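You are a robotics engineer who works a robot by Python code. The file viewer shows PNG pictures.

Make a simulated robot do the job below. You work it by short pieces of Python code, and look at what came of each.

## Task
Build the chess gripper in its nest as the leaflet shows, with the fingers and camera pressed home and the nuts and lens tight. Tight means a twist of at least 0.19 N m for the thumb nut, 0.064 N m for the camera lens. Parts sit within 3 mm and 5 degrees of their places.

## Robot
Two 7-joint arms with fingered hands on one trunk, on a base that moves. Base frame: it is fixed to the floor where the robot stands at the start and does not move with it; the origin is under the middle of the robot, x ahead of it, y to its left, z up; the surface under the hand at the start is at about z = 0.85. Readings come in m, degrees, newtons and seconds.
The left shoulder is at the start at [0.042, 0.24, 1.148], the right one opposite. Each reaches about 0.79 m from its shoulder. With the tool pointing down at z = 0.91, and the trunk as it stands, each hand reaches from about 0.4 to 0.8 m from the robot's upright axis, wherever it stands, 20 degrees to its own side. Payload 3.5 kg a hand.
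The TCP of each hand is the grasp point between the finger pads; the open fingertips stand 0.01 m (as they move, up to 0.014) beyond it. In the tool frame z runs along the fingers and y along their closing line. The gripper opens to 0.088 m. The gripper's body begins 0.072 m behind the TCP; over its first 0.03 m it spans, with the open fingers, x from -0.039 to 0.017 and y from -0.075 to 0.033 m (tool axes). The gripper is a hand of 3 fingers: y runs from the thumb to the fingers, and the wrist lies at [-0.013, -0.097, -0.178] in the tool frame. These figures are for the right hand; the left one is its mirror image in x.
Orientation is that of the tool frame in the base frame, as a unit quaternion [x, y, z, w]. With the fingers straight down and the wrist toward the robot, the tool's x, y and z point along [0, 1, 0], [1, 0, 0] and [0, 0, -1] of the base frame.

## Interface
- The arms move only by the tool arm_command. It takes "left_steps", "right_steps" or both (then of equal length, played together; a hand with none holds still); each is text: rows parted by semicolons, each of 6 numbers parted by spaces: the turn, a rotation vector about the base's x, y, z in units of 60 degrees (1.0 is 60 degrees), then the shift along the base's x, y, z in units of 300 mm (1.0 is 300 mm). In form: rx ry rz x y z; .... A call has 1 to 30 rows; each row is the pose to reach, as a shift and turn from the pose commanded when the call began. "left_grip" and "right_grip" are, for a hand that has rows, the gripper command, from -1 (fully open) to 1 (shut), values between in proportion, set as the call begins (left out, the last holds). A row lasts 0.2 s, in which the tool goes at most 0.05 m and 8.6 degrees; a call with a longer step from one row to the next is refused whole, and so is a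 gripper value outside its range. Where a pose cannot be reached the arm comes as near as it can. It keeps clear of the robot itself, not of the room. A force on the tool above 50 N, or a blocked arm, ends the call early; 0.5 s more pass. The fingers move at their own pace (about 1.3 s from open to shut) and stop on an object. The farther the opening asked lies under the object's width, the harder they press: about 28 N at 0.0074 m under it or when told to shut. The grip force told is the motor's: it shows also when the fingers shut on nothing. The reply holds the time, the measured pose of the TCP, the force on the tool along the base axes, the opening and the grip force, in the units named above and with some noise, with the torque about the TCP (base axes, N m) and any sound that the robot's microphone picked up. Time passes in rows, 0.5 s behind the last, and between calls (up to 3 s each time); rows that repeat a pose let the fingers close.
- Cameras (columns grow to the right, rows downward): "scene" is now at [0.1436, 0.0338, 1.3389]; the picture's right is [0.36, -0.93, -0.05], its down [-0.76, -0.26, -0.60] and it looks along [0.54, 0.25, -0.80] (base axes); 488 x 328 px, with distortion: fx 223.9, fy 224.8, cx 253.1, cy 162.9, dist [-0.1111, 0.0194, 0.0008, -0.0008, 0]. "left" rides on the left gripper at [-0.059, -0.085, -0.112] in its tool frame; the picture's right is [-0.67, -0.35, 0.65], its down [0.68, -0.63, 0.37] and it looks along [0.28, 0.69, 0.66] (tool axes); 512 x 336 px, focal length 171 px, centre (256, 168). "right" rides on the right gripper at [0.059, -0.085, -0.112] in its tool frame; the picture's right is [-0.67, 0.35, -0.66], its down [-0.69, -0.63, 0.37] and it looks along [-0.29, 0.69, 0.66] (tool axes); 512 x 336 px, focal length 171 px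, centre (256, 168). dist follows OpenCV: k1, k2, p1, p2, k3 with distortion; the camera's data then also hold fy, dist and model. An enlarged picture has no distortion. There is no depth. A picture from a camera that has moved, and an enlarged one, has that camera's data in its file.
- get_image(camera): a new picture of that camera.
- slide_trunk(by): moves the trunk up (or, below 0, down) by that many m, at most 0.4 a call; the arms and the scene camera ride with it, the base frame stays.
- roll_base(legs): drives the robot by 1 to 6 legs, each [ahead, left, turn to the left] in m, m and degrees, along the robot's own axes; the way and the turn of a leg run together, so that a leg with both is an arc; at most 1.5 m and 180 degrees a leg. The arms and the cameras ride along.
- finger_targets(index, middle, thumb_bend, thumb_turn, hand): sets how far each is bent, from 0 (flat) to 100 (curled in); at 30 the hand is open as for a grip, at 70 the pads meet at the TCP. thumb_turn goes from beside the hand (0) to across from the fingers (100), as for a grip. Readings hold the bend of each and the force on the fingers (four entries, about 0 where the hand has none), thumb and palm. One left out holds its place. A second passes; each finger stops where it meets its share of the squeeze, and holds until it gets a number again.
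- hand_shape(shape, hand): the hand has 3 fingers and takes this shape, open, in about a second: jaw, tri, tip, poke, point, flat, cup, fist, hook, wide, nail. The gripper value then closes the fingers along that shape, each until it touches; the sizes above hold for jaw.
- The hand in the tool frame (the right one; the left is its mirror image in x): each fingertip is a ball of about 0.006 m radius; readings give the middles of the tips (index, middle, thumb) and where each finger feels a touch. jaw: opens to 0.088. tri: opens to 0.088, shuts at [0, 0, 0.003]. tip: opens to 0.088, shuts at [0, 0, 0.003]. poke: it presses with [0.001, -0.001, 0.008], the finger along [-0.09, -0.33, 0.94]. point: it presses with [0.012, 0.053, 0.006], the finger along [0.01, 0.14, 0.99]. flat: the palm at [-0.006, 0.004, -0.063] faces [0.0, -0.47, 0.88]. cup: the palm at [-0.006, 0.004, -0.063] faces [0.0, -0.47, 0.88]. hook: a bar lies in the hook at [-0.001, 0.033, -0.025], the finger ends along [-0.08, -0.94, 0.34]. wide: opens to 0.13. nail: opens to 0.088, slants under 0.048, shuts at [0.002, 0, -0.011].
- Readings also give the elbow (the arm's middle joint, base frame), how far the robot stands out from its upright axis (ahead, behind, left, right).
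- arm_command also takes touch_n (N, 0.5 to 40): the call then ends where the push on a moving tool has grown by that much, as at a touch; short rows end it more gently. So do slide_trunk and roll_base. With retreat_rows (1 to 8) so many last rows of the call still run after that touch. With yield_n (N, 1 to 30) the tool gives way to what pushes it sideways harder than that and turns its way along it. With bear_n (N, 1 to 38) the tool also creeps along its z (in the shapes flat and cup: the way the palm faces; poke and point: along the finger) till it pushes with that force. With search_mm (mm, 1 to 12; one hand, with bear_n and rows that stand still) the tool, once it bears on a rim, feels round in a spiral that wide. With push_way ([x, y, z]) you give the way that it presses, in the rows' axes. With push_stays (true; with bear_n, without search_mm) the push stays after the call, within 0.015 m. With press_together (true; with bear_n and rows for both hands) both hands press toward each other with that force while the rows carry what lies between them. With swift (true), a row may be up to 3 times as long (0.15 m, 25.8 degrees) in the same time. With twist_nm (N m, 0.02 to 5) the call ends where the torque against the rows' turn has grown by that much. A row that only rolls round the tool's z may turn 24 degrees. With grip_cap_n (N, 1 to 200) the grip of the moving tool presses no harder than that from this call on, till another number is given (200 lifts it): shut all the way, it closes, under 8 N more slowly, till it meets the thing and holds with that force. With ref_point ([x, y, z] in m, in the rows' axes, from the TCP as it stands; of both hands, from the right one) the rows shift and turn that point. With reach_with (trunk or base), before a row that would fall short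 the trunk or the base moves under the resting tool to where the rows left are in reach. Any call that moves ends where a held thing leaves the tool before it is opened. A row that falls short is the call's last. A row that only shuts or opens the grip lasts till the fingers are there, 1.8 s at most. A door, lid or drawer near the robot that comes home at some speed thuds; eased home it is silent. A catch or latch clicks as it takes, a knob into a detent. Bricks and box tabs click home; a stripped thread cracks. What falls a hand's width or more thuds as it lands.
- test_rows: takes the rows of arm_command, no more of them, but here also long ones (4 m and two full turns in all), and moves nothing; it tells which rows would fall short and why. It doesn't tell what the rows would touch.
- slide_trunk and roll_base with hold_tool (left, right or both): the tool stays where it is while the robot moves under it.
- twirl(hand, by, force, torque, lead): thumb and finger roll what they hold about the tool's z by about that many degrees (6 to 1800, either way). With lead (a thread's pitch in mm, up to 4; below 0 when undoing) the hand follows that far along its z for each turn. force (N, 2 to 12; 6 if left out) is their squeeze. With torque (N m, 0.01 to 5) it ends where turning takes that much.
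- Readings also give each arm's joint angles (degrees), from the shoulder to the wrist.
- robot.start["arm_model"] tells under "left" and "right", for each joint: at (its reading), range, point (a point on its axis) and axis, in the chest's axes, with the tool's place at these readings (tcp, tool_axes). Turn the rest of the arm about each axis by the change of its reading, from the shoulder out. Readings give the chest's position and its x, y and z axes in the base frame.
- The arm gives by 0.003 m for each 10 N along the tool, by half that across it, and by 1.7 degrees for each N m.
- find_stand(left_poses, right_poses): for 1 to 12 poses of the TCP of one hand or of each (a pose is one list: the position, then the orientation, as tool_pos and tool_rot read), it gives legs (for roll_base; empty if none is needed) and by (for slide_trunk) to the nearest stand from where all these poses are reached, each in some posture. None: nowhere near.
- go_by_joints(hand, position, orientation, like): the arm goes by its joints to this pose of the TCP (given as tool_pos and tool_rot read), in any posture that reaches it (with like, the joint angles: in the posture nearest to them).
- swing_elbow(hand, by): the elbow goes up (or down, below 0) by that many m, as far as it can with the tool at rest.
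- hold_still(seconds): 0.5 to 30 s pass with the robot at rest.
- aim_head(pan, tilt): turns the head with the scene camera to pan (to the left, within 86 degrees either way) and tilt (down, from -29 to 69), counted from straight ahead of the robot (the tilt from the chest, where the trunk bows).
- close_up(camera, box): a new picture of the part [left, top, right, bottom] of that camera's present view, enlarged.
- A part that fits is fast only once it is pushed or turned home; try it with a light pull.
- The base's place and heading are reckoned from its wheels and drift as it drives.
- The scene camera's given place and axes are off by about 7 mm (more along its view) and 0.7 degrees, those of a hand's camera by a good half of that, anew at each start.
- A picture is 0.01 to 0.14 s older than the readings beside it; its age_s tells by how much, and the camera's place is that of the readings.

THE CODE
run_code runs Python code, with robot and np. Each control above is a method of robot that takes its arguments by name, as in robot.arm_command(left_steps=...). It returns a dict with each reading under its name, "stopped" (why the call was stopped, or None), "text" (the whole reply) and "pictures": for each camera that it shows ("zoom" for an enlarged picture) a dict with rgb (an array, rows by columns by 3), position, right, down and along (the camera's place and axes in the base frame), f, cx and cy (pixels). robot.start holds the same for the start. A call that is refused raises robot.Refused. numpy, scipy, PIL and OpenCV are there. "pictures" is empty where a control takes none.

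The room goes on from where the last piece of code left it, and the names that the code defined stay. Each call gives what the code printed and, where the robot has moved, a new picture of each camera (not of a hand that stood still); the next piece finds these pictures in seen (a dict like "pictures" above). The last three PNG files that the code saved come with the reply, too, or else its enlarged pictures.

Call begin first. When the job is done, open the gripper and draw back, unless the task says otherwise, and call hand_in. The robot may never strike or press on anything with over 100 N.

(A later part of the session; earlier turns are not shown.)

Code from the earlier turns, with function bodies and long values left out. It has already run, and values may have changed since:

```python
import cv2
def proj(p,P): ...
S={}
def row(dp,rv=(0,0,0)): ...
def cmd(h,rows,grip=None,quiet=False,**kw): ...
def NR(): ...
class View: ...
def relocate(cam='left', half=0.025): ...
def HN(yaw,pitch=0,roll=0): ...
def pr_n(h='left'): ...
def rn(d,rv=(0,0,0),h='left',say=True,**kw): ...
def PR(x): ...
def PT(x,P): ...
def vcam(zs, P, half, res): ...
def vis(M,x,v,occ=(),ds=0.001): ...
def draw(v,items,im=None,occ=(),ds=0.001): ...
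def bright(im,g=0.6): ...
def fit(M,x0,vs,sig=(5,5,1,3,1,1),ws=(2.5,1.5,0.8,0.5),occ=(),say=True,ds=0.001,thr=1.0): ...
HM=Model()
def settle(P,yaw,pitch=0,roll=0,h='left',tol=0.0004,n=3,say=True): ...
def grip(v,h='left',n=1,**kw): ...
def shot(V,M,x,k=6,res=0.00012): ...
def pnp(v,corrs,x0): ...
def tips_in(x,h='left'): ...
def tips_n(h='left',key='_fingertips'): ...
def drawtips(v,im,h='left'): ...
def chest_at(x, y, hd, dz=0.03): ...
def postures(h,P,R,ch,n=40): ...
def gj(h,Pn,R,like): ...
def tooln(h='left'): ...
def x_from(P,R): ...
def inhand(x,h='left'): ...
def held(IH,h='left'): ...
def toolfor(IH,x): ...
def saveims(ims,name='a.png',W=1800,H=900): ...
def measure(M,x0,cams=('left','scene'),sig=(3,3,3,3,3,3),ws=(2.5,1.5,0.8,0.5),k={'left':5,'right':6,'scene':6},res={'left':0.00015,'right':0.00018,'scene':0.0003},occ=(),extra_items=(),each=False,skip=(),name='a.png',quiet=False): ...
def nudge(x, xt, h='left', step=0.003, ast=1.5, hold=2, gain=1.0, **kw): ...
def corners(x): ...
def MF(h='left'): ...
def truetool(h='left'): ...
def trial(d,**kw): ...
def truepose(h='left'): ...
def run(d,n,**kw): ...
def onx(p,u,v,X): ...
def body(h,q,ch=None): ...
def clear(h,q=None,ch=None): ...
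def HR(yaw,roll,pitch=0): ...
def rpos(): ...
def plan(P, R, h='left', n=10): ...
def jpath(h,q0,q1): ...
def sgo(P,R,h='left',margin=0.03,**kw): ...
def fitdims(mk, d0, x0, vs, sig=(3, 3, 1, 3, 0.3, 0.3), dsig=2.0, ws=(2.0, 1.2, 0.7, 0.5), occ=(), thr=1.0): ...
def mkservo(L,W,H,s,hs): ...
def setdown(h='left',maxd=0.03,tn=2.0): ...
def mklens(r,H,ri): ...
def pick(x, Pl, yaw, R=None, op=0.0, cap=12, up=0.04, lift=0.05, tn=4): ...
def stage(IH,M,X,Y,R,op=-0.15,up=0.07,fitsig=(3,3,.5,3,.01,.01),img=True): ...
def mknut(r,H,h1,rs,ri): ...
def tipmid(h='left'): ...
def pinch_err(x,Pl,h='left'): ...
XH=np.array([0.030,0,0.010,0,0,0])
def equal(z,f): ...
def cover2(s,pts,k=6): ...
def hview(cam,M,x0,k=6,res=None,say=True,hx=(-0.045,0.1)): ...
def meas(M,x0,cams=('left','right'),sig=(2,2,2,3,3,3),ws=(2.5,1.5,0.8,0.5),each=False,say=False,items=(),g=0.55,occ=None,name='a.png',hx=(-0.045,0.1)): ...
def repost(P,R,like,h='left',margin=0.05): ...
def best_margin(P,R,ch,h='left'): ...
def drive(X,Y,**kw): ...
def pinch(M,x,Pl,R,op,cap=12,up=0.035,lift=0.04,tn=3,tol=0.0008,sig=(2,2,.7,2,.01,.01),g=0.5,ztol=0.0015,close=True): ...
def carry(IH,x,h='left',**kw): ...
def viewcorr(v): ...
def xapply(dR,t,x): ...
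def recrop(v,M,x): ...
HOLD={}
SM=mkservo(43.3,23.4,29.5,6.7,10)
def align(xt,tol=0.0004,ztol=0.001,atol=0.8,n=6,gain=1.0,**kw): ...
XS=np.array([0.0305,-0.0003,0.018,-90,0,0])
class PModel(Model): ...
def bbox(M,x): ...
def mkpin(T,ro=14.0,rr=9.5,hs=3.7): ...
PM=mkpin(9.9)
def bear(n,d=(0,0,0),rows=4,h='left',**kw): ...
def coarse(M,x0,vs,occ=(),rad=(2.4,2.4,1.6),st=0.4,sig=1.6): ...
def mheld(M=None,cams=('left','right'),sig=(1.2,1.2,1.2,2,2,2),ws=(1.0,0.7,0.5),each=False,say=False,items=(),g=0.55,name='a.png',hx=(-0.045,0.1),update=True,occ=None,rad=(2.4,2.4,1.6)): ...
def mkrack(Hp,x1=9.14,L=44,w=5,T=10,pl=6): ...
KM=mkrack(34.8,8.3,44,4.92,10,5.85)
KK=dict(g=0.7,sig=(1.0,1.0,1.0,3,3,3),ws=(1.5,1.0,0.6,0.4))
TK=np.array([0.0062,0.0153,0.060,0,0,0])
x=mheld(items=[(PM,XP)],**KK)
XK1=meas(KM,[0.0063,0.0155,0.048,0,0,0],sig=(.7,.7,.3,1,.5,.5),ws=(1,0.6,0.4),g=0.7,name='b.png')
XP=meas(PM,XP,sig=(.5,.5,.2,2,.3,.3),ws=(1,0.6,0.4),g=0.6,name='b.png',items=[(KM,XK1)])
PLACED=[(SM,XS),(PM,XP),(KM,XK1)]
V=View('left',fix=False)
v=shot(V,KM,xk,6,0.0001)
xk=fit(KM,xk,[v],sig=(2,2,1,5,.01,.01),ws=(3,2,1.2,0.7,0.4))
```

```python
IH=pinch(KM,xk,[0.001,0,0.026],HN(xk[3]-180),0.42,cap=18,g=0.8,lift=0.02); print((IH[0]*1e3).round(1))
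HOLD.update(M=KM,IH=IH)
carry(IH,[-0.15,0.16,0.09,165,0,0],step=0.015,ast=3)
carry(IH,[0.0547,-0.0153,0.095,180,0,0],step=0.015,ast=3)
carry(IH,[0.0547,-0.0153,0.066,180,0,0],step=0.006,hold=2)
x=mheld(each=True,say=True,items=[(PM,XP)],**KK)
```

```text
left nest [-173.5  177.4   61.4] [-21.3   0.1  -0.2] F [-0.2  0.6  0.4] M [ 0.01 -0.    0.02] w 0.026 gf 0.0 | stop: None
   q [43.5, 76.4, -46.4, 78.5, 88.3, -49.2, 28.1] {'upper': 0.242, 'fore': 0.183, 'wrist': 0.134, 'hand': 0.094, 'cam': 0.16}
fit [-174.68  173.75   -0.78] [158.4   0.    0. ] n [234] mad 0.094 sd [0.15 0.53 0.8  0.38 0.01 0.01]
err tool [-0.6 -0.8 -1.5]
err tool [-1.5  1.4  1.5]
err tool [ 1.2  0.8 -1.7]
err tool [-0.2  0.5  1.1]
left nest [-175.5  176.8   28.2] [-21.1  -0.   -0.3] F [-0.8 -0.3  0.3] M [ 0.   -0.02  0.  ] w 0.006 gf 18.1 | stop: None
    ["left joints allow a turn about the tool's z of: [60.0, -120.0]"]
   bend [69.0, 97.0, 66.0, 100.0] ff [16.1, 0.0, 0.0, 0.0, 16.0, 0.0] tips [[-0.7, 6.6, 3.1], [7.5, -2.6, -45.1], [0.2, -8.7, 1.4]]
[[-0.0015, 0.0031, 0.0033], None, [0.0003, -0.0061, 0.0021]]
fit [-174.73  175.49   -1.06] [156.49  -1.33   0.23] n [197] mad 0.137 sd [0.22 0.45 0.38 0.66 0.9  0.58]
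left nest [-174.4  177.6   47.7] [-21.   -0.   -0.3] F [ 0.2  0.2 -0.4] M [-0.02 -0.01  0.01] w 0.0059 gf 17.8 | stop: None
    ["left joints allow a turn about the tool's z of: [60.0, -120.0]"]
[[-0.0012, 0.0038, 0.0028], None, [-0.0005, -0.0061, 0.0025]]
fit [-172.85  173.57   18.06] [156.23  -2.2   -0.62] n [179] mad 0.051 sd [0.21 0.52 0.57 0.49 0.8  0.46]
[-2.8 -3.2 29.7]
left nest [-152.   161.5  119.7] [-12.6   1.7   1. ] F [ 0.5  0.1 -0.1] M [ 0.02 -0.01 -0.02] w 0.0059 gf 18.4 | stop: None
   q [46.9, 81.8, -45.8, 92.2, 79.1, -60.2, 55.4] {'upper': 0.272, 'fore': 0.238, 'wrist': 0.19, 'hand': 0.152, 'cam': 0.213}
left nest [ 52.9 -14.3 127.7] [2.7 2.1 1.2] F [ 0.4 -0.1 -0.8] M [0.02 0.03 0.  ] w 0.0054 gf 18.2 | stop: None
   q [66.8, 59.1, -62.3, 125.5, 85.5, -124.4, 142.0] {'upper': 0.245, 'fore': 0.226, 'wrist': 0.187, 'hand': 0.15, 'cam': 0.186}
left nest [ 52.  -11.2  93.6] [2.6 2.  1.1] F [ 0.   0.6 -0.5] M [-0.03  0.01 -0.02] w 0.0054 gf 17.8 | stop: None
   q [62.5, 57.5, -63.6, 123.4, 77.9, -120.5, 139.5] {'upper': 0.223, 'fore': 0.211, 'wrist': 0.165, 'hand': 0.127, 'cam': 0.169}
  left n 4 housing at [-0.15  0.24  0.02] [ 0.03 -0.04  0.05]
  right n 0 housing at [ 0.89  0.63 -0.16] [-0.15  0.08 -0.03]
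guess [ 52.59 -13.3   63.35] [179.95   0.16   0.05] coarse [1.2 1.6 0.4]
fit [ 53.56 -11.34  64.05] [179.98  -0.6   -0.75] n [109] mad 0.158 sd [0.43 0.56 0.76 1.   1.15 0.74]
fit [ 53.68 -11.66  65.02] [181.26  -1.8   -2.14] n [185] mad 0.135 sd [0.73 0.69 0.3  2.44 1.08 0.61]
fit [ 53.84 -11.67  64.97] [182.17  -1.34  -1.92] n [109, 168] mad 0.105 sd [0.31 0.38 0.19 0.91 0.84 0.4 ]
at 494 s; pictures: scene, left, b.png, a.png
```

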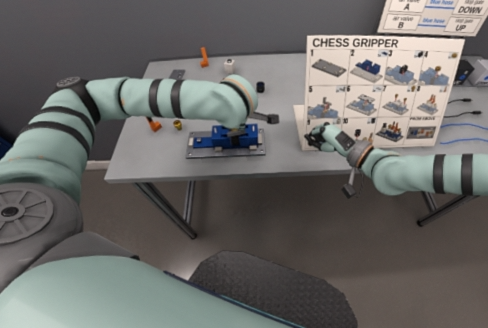

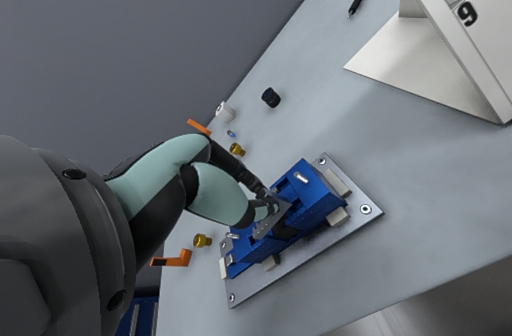

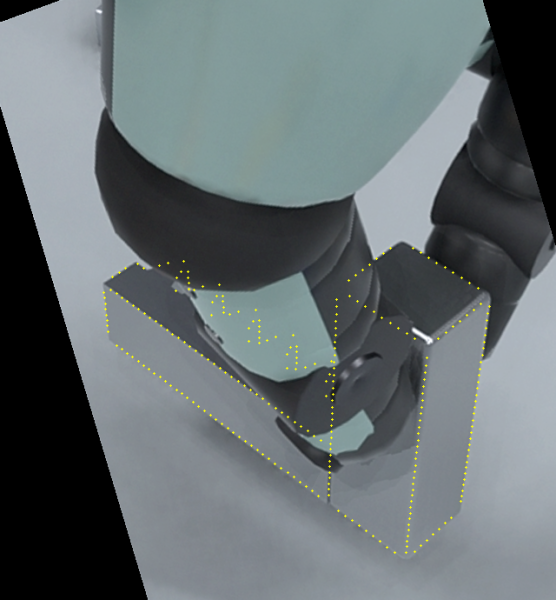

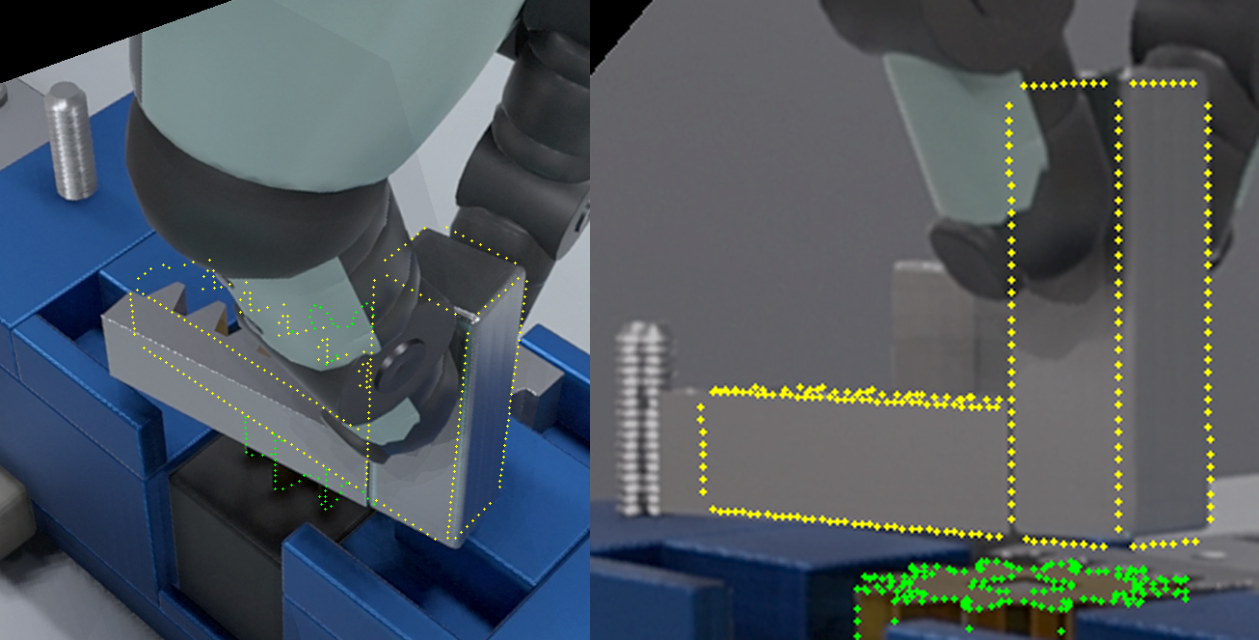

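```python
def coarse(M,x0,vs,occ=(),rad=(2.4,2.4,1.6),st=0.4,sig=1.6,yaws=(0,)):
    x0=np.asarray(x0,float); g=[np.arange(-r_,r_+1e-6,st) for r_ in rad]; D_=np.array(np.meshgrid(*g,indexing='ij')).reshape(3,-1).T*1e-3; best=(-9,None)
    pre=[]
    for v in vs:
        if 'g' not in v: fit(M,x0,[v],ws=(1,),say=False)
        pre.append(vis(M,x0,v,occ,0.0012))
    for dy in yaws:
        xa=x0.copy(); xa[3]+=dy; tot=np.zeros(len(D_))
        for v,(P,T) in zip(vs,pre):
            Pw=PT(xa,P); u=proj(v,Pw); t=proj(v,PT(xa,P+T*1e-4))-u; t/=np.linalg.norm(t,axis=1)[:,None]+1e-12; n=np.c_[-t[:,1],t[:,0]]
            U=proj(v,Pw[None]+D_[:,None]).astype(np.float32)
            gx=cv2.remap(v['g'][0],U[...,0],U[...,1],cv2.INTER_LINEAR); gy=cv2.remap(v['g'][1],U[...,0],U[...,1],cv2.INTER_LINEAR)
            a=np.linalg.norm(gx*n[None,:,0,None]+gy*n[None,:,1,None],axis=2); b=np.linalg.norm(gx*t[None,:,0,None]+gy*t[None,:,1,None],axis=2)
            tot+=np.tanh(np.maximum(a-1.5*b,0)/4).mean(1)
        tot-=0.008*len(vs)*(((D_*1e3/sig)**2).sum(1)+(dy/5)**2)
        if tot.max()>best[0]: xa[:3]+=D_[tot.argmax()]; best=(tot.max(),xa)
    return best[1]
def mheld(M=None,cams=('left','right'),sig=(1.2,1.2,1.2,2,2,2),ws=(1.0,0.7,0.5),each=False,say=False,items=(),g=0.55,name='a.png',hx=(-0.045,0.1),update=True,occ=None,rad=(2.8,2.8,2.4),yaws=(0,)):
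    M=M or HOLD['M']; xr=held(HOLD['IH']); occ=[(HM,XH)]+PLACED if occ is None else occ
    vl=hview('left',M,xr,say=say,hx=hx); dR,t=viewcorr(vl); x0=xapply(dR,t,xr)
    vs=[recrop(vl,M,x0)]+[hview(c_,M,x0,say=say,hx=hx) for c_ in cams if c_!='left']
    x1=coarse(M,x0,vs,occ,rad,yaws=yaws)
    if each:
        print('guess',(x0[:3]*1e3).round(2),x0[3:].round(2),'coarse',((x1-x0)[:3]*1e3).round(1),(x1-x0)[3].round(1))
        for v in vs: fit(M,x1,[v],sig,ws,occ)
    x=fit(M,x1,vs,sig,ws,occ); ims=[]
    if update: HOLD['IH']=inhand(xapply(dR.inv(),-dR.inv().apply(t),x))
    for v in vs:
        im=draw(v,[(M,x,(255,255,0))],bright(v['rgb'],g),occ=occ)
        for M2,x2_ in items: im=draw(v,[(M2,x2_,(0,255,0))],im,occ=[(M,x)]+[o for o in occ if o[0] is not M2])
        ims.append(im)
    saveims(ims,name,H=640); globals()['LASTV']=vs; HOLD['x']=x; return x
KK=dict(g=0.7,sig=(1.0,1.0,1.0,2,3,3),ws=(1.5,1.0,0.6,0.4),yaws=np.arange(-10,10.1,2))
x=mheld(each=True,**KK); print(S.get('left_touch'))
```

```text
guess [ 53.84 -11.67  64.96] [-177.83   -1.34   -1.92] coarse [ 1.2 -1.6  0.8] 6.0
fit [ 54.98 -13.09  65.87] [-171.45   -1.92   -2.59] n [222] mad 0.067 sd [0.36 0.45 0.63 0.48 0.87 0.49]
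fit [ 55.26 -13.22  65.82] [-171.74   -2.05   -2.96] n [209] mad 0.086 sd [0.71 0.65 0.18 0.69 0.97 0.42]
fit [ 54.92 -12.97  65.77] [-171.45   -2.26   -2.95] n [215, 213] mad 0.08 sd [0.17 0.22 0.15 0.38 0.71 0.35]
[[-0.0011, 0.0049, 0.0035], None, [-0.0021, -0.0049, 0.002]]
at 494 s; pictures: a.png
```

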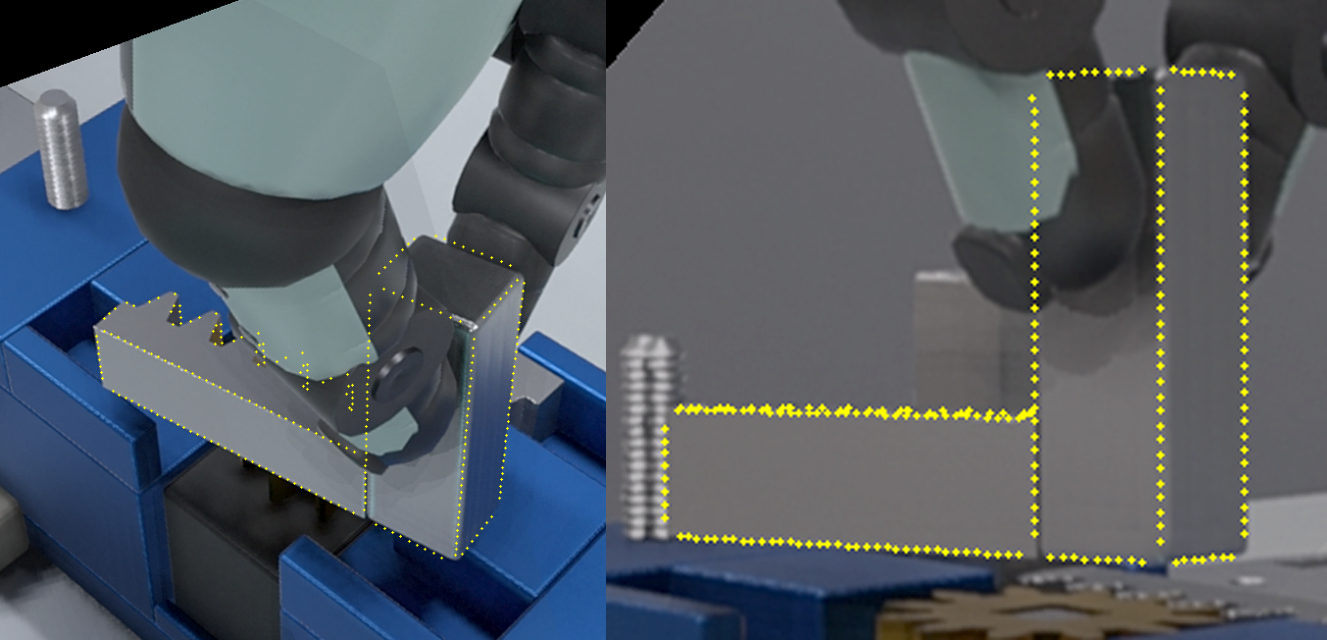

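```python
def wrap(x,xt):
    x=np.array(x,float); x[3]=xt[3]+(x[3]-xt[3]+180)%360-180; return x
def align(xt,tol=0.0004,ztol=0.001,atol=0.8,n=6,gain=1.0,first=True,**kw):
    xt=np.asarray(xt,float); x=wrap(HOLD['x'],xt)
    for i in range(n):
        if (i or not first) and np.abs(x[:2]-xt[:2]).max()<tol and abs(x[2]-xt[2])<ztol and np.abs(x[3:]-xt[3:]).max()<atol: break
        tgt=xt.copy(); small=np.abs(x[3:]-xt[3:])<atol*0.5; tgt[3:][small]=x[3:][small]
        nudge(x,tgt,say=False,gain=gain if (i==0 and first) else 0.7,hold=2); x=wrap(mheld(**kw),xt)
    print('F',MF()); return x
TK=np.array([0.0547,-0.0154,0.063,180,0,0])
x=align(TK,tol=0.001,ztol=0.002,atol=1.2,n=3,**KK)
TK[2]=0.060
x=align(TK,tol=0.0005,ztol=0.0012,atol=0.8,n=6,**KK)
```

```text
fit [ 53.04 -16.68  63.23] [169.91  -1.2    1.46] n [198, 187] mad 0.095 sd [0.19 0.24 0.16 0.36 0.63 0.33]
fit [ 55.71 -15.83  63.82] [177.76  -0.9   -0.35] n [187, 168] mad 0.084 sd [0.21 0.24 0.17 0.4  0.64 0.34]
fit [ 54.8  -15.23  62.82] [179.42  -0.75  -0.58] n [188, 174] mad 0.063 sd [0.21 0.24 0.16 0.4  0.62 0.32]
F [-0.2  0.1 -0.5]
fit [ 54.62 -15.06  60.03] [179.96   0.32  -0.12] n [195, 174] mad 0.105 sd [0.22 0.26 0.15 0.42 0.69 0.34]
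F [ 0.3 -0.1 -0.8]
at 499 s; pictures: scene, left, a.png
```

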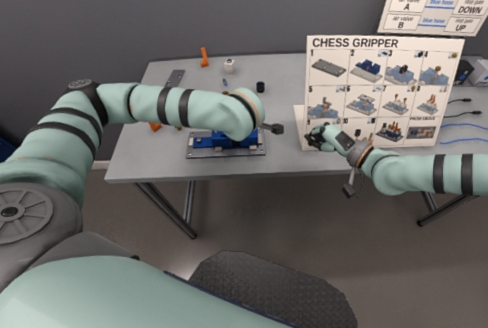

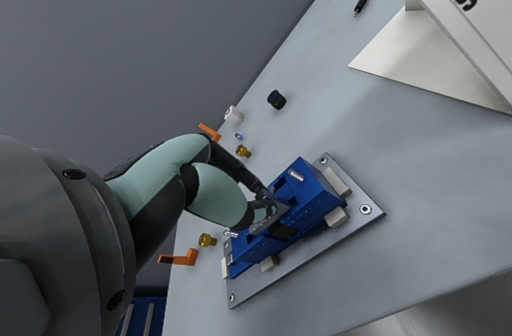

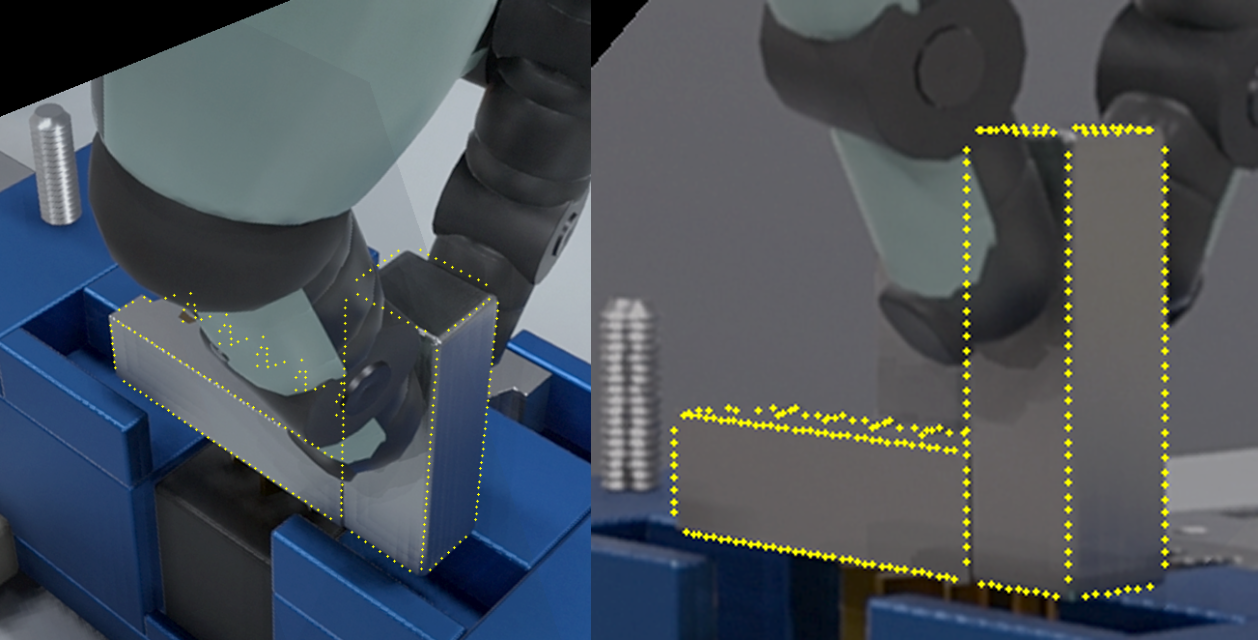

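```python
r=bear(1.5,[TK[0]-x[0],TK[1]-x[1],0],rows=8); pr_n(); print(MF()); x=wrap(mheld(**KK),TK)
if x[2]<0.057:
    r=bear(2,rows=16); pr_n(); print(MF()); x=wrap(mheld(**KK),TK)
```

```text
left nest [ 55.1 -15.9  83.8] [3.2 6.7 3.5] F [-0.2  0.4 -0.2] M [-0.01  0.01 -0.02] w 0.0057 gf 18.0 | stop: None
[ 0.1 -0.1  0.1]
fit [ 55.56 -15.97  57.06] [181.17   0.34   1.5 ] n [162, 156] mad 0.129 sd [0.39 0.39 0.26 0.7  0.83 0.52]
at 501 s; pictures: scene, left, a.png
```

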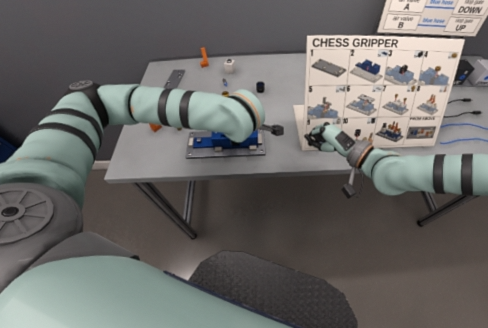

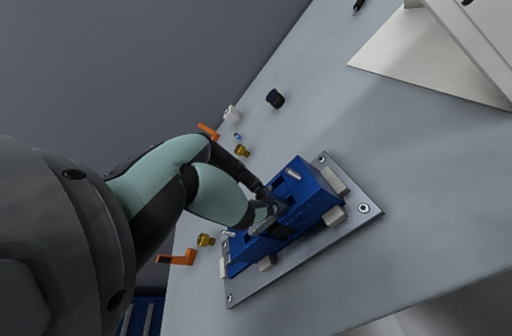

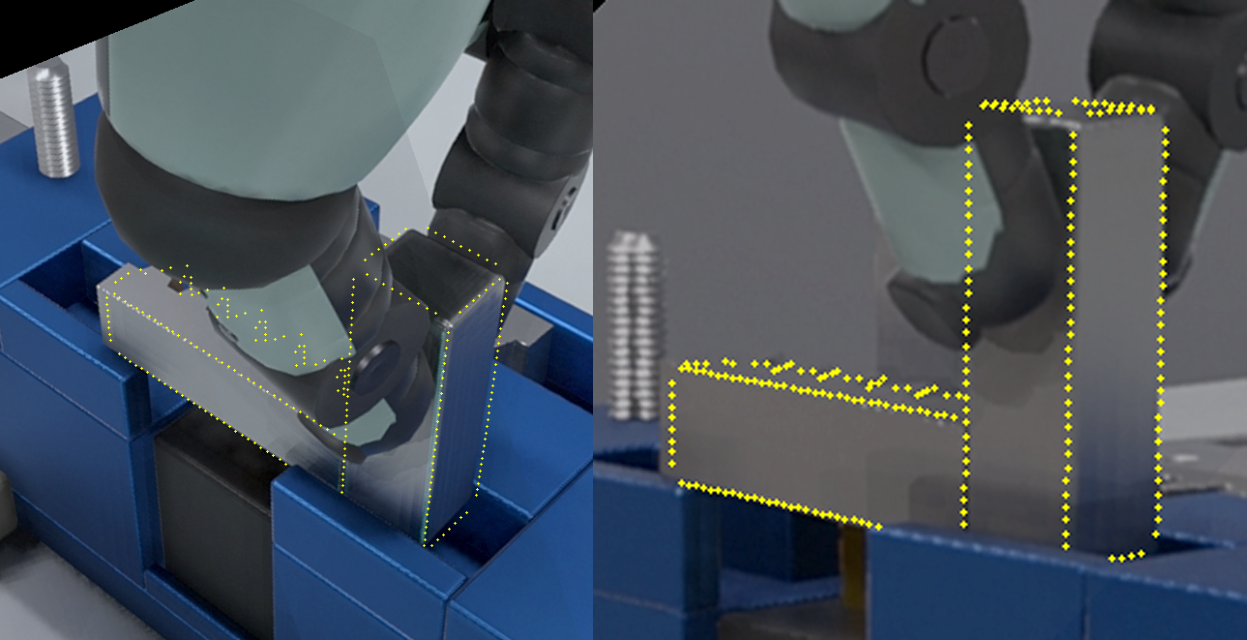

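```python
occ=[(HM,XH)]+PLACED
best=None
for ty in (1.5,3,4.5):
    x0=x.copy(); x0[5]=ty; x0=coarse(KM,x0,LASTV,occ,yaws=(-2,-1,0,1,2)); xx=fit(KM,x0,LASTV,sig=(1,1,1,2,2,2),ws=(1,0.6,0.4),occ=occ)
    if ty==3: best=xx
saveims([draw(v,[(KM,best,(255,255,0))],bright(v['rgb'],0.7),occ=occ) for v in LASTV],H=640)
print((PT(best,np.array([[0,5,0],[24,5,0],[44,5,0],[24,-0.5,0]])*1e-3)*1e3).round(2))
```

```text
fit [ 54.47 -15.04  56.66] [183.03   1.04   2.45] n [161, 153] mad 0.075 sd [0.21 0.27 0.16 0.41 0.72 0.35]
fit [ 54.4  -14.99  56.62] [183.17   1.24   2.66] n [166, 155] mad 0.077 sd [0.21 0.27 0.16 0.4  0.71 0.36]
fit [ 54.16 -14.9   56.14] [183.1    1.86   3.61] n [172, 144] mad 0.069 sd [0.23 0.28 0.2  0.42 0.69 0.35]
[[ 54.68 -19.98  56.5 ]
 [ 30.74 -21.32  57.58]
 [ 10.79 -22.43  58.49]
 [ 30.44 -15.83  57.72]]
at 501 s; pictures: a.png
```

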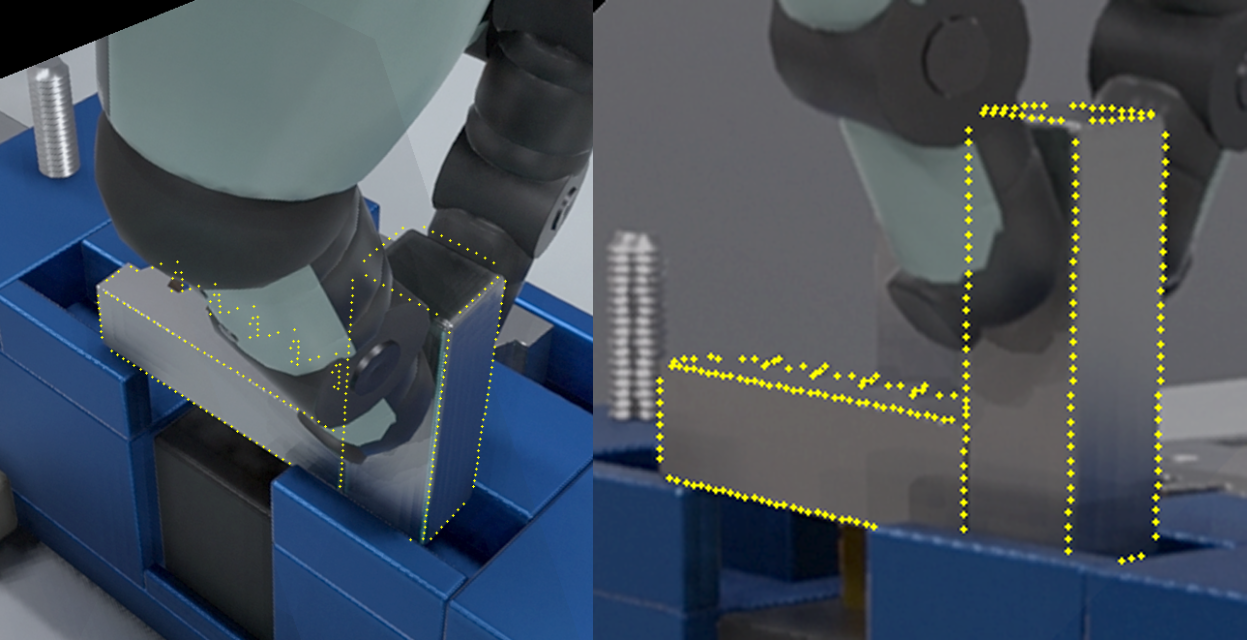

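```python
def setheld(x):
    dR,t=viewcorr(LASTV[0]); HOLD['IH']=inhand(xapply(dR.inv(),-dR.inv().apply(t),x)); HOLD['x']=np.array(x,float)
def bear(n,d=(0,0,0),rows=4,h='left',rv=(0,0,0),**kw):
    d=NR().apply(np.asarray(d,float)); rv=NR().apply(np.radians(rv)); f=lambda i:min(1,(i+1)/max(1,rows//2))
    return cmd(h,[row(d*f(i),rv*f(i)) for i in range(rows)],quiet=True,bear_n=n,push_way=[0,0,-1],**kw)
setheld(best); KM=mkrack(34.3,8.3,44,4.92,10,5.85); HOLD['M']=KM
KK['sig']=(1,1,1,2,3,4)
nudge(best,[0.0545,-0.0152,0.0568,180,0.5,2.2],hold=2); x=wrap(mheld(**KK),TK)
print((PT(x,np.array([[0,5,0],[24,5,0],[44,5,0],[24,-0.5,0]])*1e-3)*1e3).round(2))
```

```text
left nest [ 54.8 -15.5  83.3] [0.3 5.8 3.1] F [-0.2  0.1  0.1] M [0. 0. 0.] w 0.0052 gf 18.2 | stop: None
    ["left joints allow a turn about the tool's z of: [330.0, -20.0]"]
fit [ 54.82 -14.82  55.35] [-180.37    1.46    0.24] n [184, 151] mad 0.077 sd [0.22 0.29 0.2  0.4  0.68 0.35]
[[ 54.79 -19.82  55.22]
 [ 30.79 -19.67  55.33]
 [ 10.79 -19.54  55.42]
 [ 30.82 -14.17  55.47]]
at 502 s; pictures: scene, left, a.png
```

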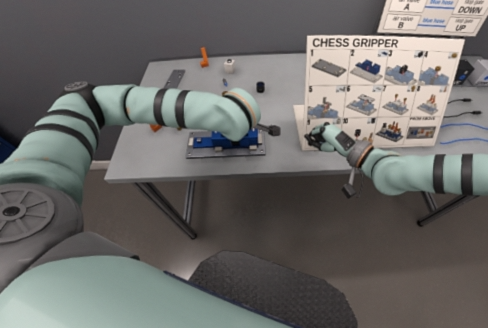

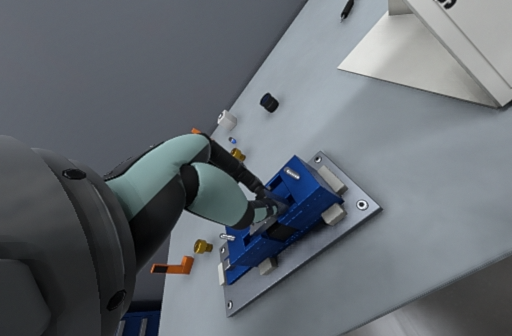

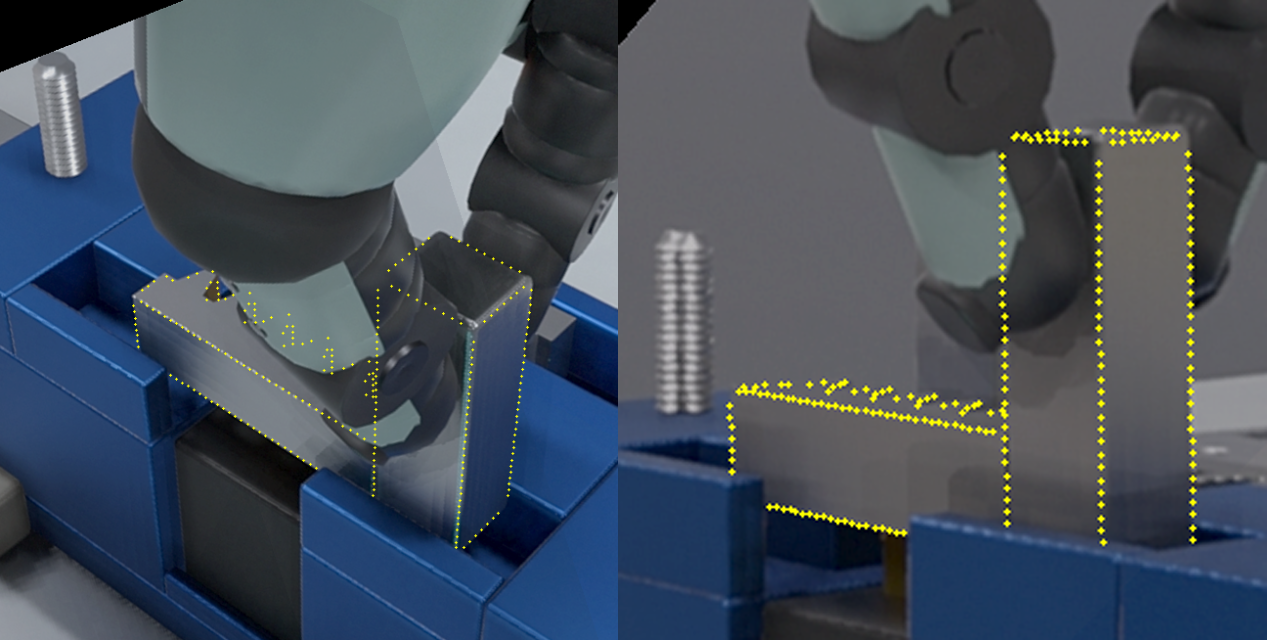

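```python
r=bear(2,rows=16)
x=wrap(mheld(**KK),TK)
print(x)
```

```text
fit [ 55.   -14.84  48.  ] [179.89   2.03   1.12] n [143, 147] mad 0.06 sd [0.25 0.34 0.19 0.5  0.72 0.32]
[  0.05499769  -0.01483777   0.04799665 179.89116328   2.02640692   1.11733902]
at 505 s; pictures: scene, left, a.png
```

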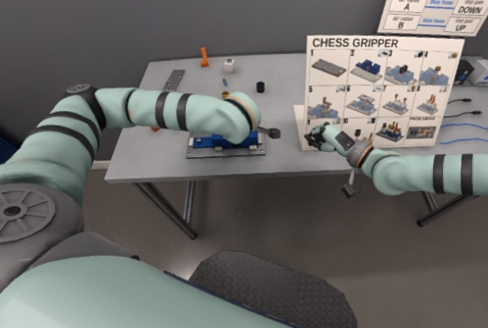

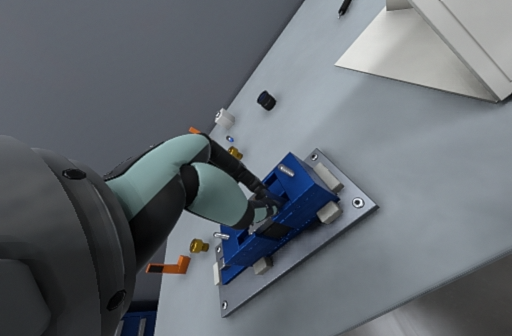

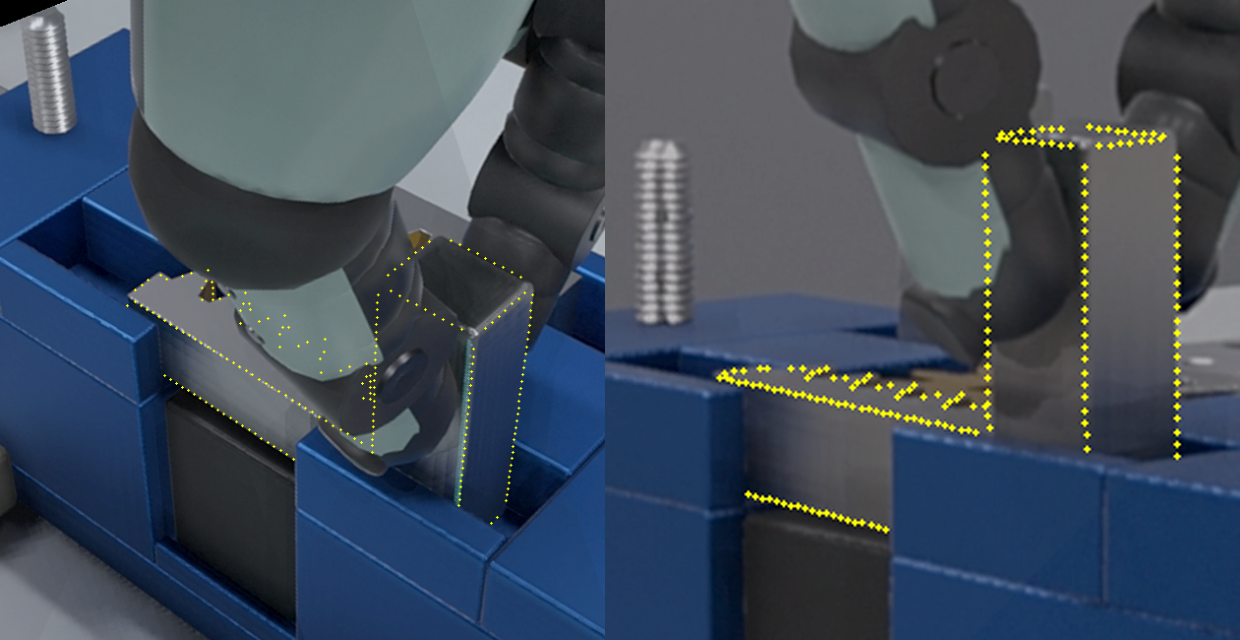

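```python
grip(0.42,n=2)
rn([0,0,0.04],step=0.004,touch_n=4)
XK2=meas(KM,[0.0547,-0.015,0.048,180,0,0])
print(XK2)
import inspect
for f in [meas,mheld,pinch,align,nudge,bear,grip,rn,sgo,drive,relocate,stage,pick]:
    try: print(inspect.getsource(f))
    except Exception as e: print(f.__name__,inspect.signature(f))
```

```text
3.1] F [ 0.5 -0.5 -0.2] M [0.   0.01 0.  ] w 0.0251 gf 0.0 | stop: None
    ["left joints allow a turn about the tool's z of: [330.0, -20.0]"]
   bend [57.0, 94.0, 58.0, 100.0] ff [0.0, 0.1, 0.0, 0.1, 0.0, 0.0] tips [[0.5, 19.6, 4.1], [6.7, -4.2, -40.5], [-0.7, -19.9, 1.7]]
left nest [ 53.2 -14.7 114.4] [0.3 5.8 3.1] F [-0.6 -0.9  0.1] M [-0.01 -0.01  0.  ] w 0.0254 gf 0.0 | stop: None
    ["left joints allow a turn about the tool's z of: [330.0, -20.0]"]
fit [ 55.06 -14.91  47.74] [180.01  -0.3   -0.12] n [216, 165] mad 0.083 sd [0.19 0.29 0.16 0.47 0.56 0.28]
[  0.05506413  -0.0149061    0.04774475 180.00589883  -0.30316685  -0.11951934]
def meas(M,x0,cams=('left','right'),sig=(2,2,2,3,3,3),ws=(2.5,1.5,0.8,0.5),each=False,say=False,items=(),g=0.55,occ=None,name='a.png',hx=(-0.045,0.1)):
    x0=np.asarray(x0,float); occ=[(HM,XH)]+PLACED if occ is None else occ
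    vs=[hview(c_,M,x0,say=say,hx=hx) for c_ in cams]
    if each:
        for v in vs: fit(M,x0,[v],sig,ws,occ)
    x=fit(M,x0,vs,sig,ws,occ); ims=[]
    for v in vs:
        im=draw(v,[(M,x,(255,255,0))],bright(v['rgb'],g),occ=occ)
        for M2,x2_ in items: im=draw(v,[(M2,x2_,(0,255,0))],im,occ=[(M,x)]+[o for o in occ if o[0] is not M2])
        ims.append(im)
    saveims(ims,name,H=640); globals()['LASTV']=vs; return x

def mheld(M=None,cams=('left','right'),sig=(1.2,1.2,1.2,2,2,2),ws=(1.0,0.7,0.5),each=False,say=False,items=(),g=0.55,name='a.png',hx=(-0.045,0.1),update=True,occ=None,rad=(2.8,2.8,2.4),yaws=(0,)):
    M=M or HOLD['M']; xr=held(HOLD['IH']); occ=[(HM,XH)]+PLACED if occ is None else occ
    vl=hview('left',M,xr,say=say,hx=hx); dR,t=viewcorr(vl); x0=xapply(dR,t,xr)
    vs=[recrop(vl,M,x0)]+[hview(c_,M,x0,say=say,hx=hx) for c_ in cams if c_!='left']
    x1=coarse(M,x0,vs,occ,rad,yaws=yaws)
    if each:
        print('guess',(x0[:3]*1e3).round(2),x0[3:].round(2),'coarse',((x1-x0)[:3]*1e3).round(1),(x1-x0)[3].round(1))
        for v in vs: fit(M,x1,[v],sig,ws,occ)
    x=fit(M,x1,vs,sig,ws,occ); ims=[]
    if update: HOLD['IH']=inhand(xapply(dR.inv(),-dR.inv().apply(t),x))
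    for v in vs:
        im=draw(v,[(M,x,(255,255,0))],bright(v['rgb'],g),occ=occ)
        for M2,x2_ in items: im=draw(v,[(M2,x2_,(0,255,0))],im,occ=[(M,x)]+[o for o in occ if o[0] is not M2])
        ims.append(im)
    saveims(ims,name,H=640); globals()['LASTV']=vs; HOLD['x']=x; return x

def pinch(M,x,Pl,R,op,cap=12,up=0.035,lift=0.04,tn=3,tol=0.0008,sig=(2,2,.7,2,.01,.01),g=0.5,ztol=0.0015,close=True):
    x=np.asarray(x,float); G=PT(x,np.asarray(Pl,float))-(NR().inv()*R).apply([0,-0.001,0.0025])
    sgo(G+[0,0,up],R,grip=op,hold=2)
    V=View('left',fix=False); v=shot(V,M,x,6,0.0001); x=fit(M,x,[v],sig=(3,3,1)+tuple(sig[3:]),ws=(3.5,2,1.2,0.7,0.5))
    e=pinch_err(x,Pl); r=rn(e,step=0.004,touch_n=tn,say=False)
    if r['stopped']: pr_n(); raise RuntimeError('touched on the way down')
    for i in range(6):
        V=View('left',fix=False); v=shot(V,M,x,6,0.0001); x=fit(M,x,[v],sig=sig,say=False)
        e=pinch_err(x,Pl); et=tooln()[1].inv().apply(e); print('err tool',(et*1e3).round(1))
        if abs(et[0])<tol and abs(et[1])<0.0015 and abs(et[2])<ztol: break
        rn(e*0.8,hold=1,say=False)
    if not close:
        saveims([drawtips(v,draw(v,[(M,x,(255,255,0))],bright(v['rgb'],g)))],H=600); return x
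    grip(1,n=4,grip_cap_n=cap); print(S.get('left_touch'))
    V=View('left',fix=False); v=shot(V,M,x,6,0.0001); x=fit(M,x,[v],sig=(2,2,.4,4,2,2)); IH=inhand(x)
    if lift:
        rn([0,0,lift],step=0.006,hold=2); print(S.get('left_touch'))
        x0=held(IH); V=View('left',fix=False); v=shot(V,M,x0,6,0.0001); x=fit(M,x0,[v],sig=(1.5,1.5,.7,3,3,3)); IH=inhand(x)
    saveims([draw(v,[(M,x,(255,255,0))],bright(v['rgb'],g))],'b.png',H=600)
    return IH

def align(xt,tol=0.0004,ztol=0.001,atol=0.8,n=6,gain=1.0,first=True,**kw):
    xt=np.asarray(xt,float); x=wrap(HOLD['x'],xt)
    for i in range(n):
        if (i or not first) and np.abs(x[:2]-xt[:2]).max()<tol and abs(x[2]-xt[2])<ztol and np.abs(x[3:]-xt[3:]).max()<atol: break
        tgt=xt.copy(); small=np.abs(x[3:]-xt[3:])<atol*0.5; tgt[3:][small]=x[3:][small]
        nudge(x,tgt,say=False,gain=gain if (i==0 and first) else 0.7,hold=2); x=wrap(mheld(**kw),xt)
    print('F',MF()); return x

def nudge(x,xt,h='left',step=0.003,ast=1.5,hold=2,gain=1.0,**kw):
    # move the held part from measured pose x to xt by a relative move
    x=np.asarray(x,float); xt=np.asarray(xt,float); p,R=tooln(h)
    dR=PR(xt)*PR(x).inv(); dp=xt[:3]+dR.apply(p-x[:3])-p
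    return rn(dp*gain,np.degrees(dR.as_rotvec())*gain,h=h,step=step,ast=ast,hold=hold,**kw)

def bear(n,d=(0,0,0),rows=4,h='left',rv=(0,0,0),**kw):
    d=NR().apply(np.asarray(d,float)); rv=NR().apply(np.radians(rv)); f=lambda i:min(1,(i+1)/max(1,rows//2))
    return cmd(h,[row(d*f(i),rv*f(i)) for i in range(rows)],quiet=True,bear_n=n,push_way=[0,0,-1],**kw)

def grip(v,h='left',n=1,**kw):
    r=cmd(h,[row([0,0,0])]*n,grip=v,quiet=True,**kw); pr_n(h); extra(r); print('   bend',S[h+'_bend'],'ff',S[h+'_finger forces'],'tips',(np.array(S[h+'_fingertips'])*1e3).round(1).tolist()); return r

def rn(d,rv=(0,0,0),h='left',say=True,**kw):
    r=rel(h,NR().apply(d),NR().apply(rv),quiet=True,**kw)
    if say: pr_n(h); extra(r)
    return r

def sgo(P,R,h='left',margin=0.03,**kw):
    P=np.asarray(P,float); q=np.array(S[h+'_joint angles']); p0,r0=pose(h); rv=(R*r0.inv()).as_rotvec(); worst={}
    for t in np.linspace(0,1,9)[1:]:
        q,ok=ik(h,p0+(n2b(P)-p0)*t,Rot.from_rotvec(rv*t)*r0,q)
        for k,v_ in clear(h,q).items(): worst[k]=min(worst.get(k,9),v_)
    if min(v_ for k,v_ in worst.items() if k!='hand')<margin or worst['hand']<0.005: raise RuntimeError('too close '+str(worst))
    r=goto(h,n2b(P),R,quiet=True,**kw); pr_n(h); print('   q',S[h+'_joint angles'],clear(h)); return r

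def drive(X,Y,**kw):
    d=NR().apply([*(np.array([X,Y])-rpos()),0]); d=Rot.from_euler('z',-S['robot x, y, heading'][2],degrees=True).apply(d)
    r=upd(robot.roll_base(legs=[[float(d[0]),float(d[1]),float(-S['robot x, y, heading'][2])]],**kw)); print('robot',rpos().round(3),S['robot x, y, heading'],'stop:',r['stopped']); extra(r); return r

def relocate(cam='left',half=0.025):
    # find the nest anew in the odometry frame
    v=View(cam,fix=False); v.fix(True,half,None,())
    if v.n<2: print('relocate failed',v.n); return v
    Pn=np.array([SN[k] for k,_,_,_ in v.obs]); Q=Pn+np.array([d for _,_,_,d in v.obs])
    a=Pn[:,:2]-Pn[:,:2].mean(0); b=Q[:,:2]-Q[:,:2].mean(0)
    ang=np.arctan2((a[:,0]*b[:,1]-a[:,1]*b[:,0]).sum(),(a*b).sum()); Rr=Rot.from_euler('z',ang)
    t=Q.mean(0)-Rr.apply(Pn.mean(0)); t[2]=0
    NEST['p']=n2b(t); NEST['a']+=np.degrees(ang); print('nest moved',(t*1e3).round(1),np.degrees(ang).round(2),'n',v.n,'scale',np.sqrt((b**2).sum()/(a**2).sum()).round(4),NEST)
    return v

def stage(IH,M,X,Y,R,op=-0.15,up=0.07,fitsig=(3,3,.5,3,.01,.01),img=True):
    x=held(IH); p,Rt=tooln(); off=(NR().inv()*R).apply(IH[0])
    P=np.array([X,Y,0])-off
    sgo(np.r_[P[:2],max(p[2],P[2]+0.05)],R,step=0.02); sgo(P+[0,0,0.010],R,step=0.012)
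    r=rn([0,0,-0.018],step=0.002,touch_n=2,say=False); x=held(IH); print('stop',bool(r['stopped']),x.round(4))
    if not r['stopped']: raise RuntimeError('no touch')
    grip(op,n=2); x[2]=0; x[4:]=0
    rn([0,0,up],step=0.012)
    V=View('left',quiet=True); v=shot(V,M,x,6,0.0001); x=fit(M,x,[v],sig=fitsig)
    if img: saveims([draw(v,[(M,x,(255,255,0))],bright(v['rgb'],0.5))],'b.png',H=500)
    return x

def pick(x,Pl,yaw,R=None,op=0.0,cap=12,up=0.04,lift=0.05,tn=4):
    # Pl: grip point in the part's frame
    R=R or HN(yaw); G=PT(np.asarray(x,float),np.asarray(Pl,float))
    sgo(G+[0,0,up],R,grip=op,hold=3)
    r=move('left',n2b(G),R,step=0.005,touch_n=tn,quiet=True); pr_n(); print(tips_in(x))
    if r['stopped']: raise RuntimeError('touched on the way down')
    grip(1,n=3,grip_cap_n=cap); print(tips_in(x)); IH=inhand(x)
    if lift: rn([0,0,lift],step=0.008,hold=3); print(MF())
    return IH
at 510 s; pictures: scene, left, a.png
```

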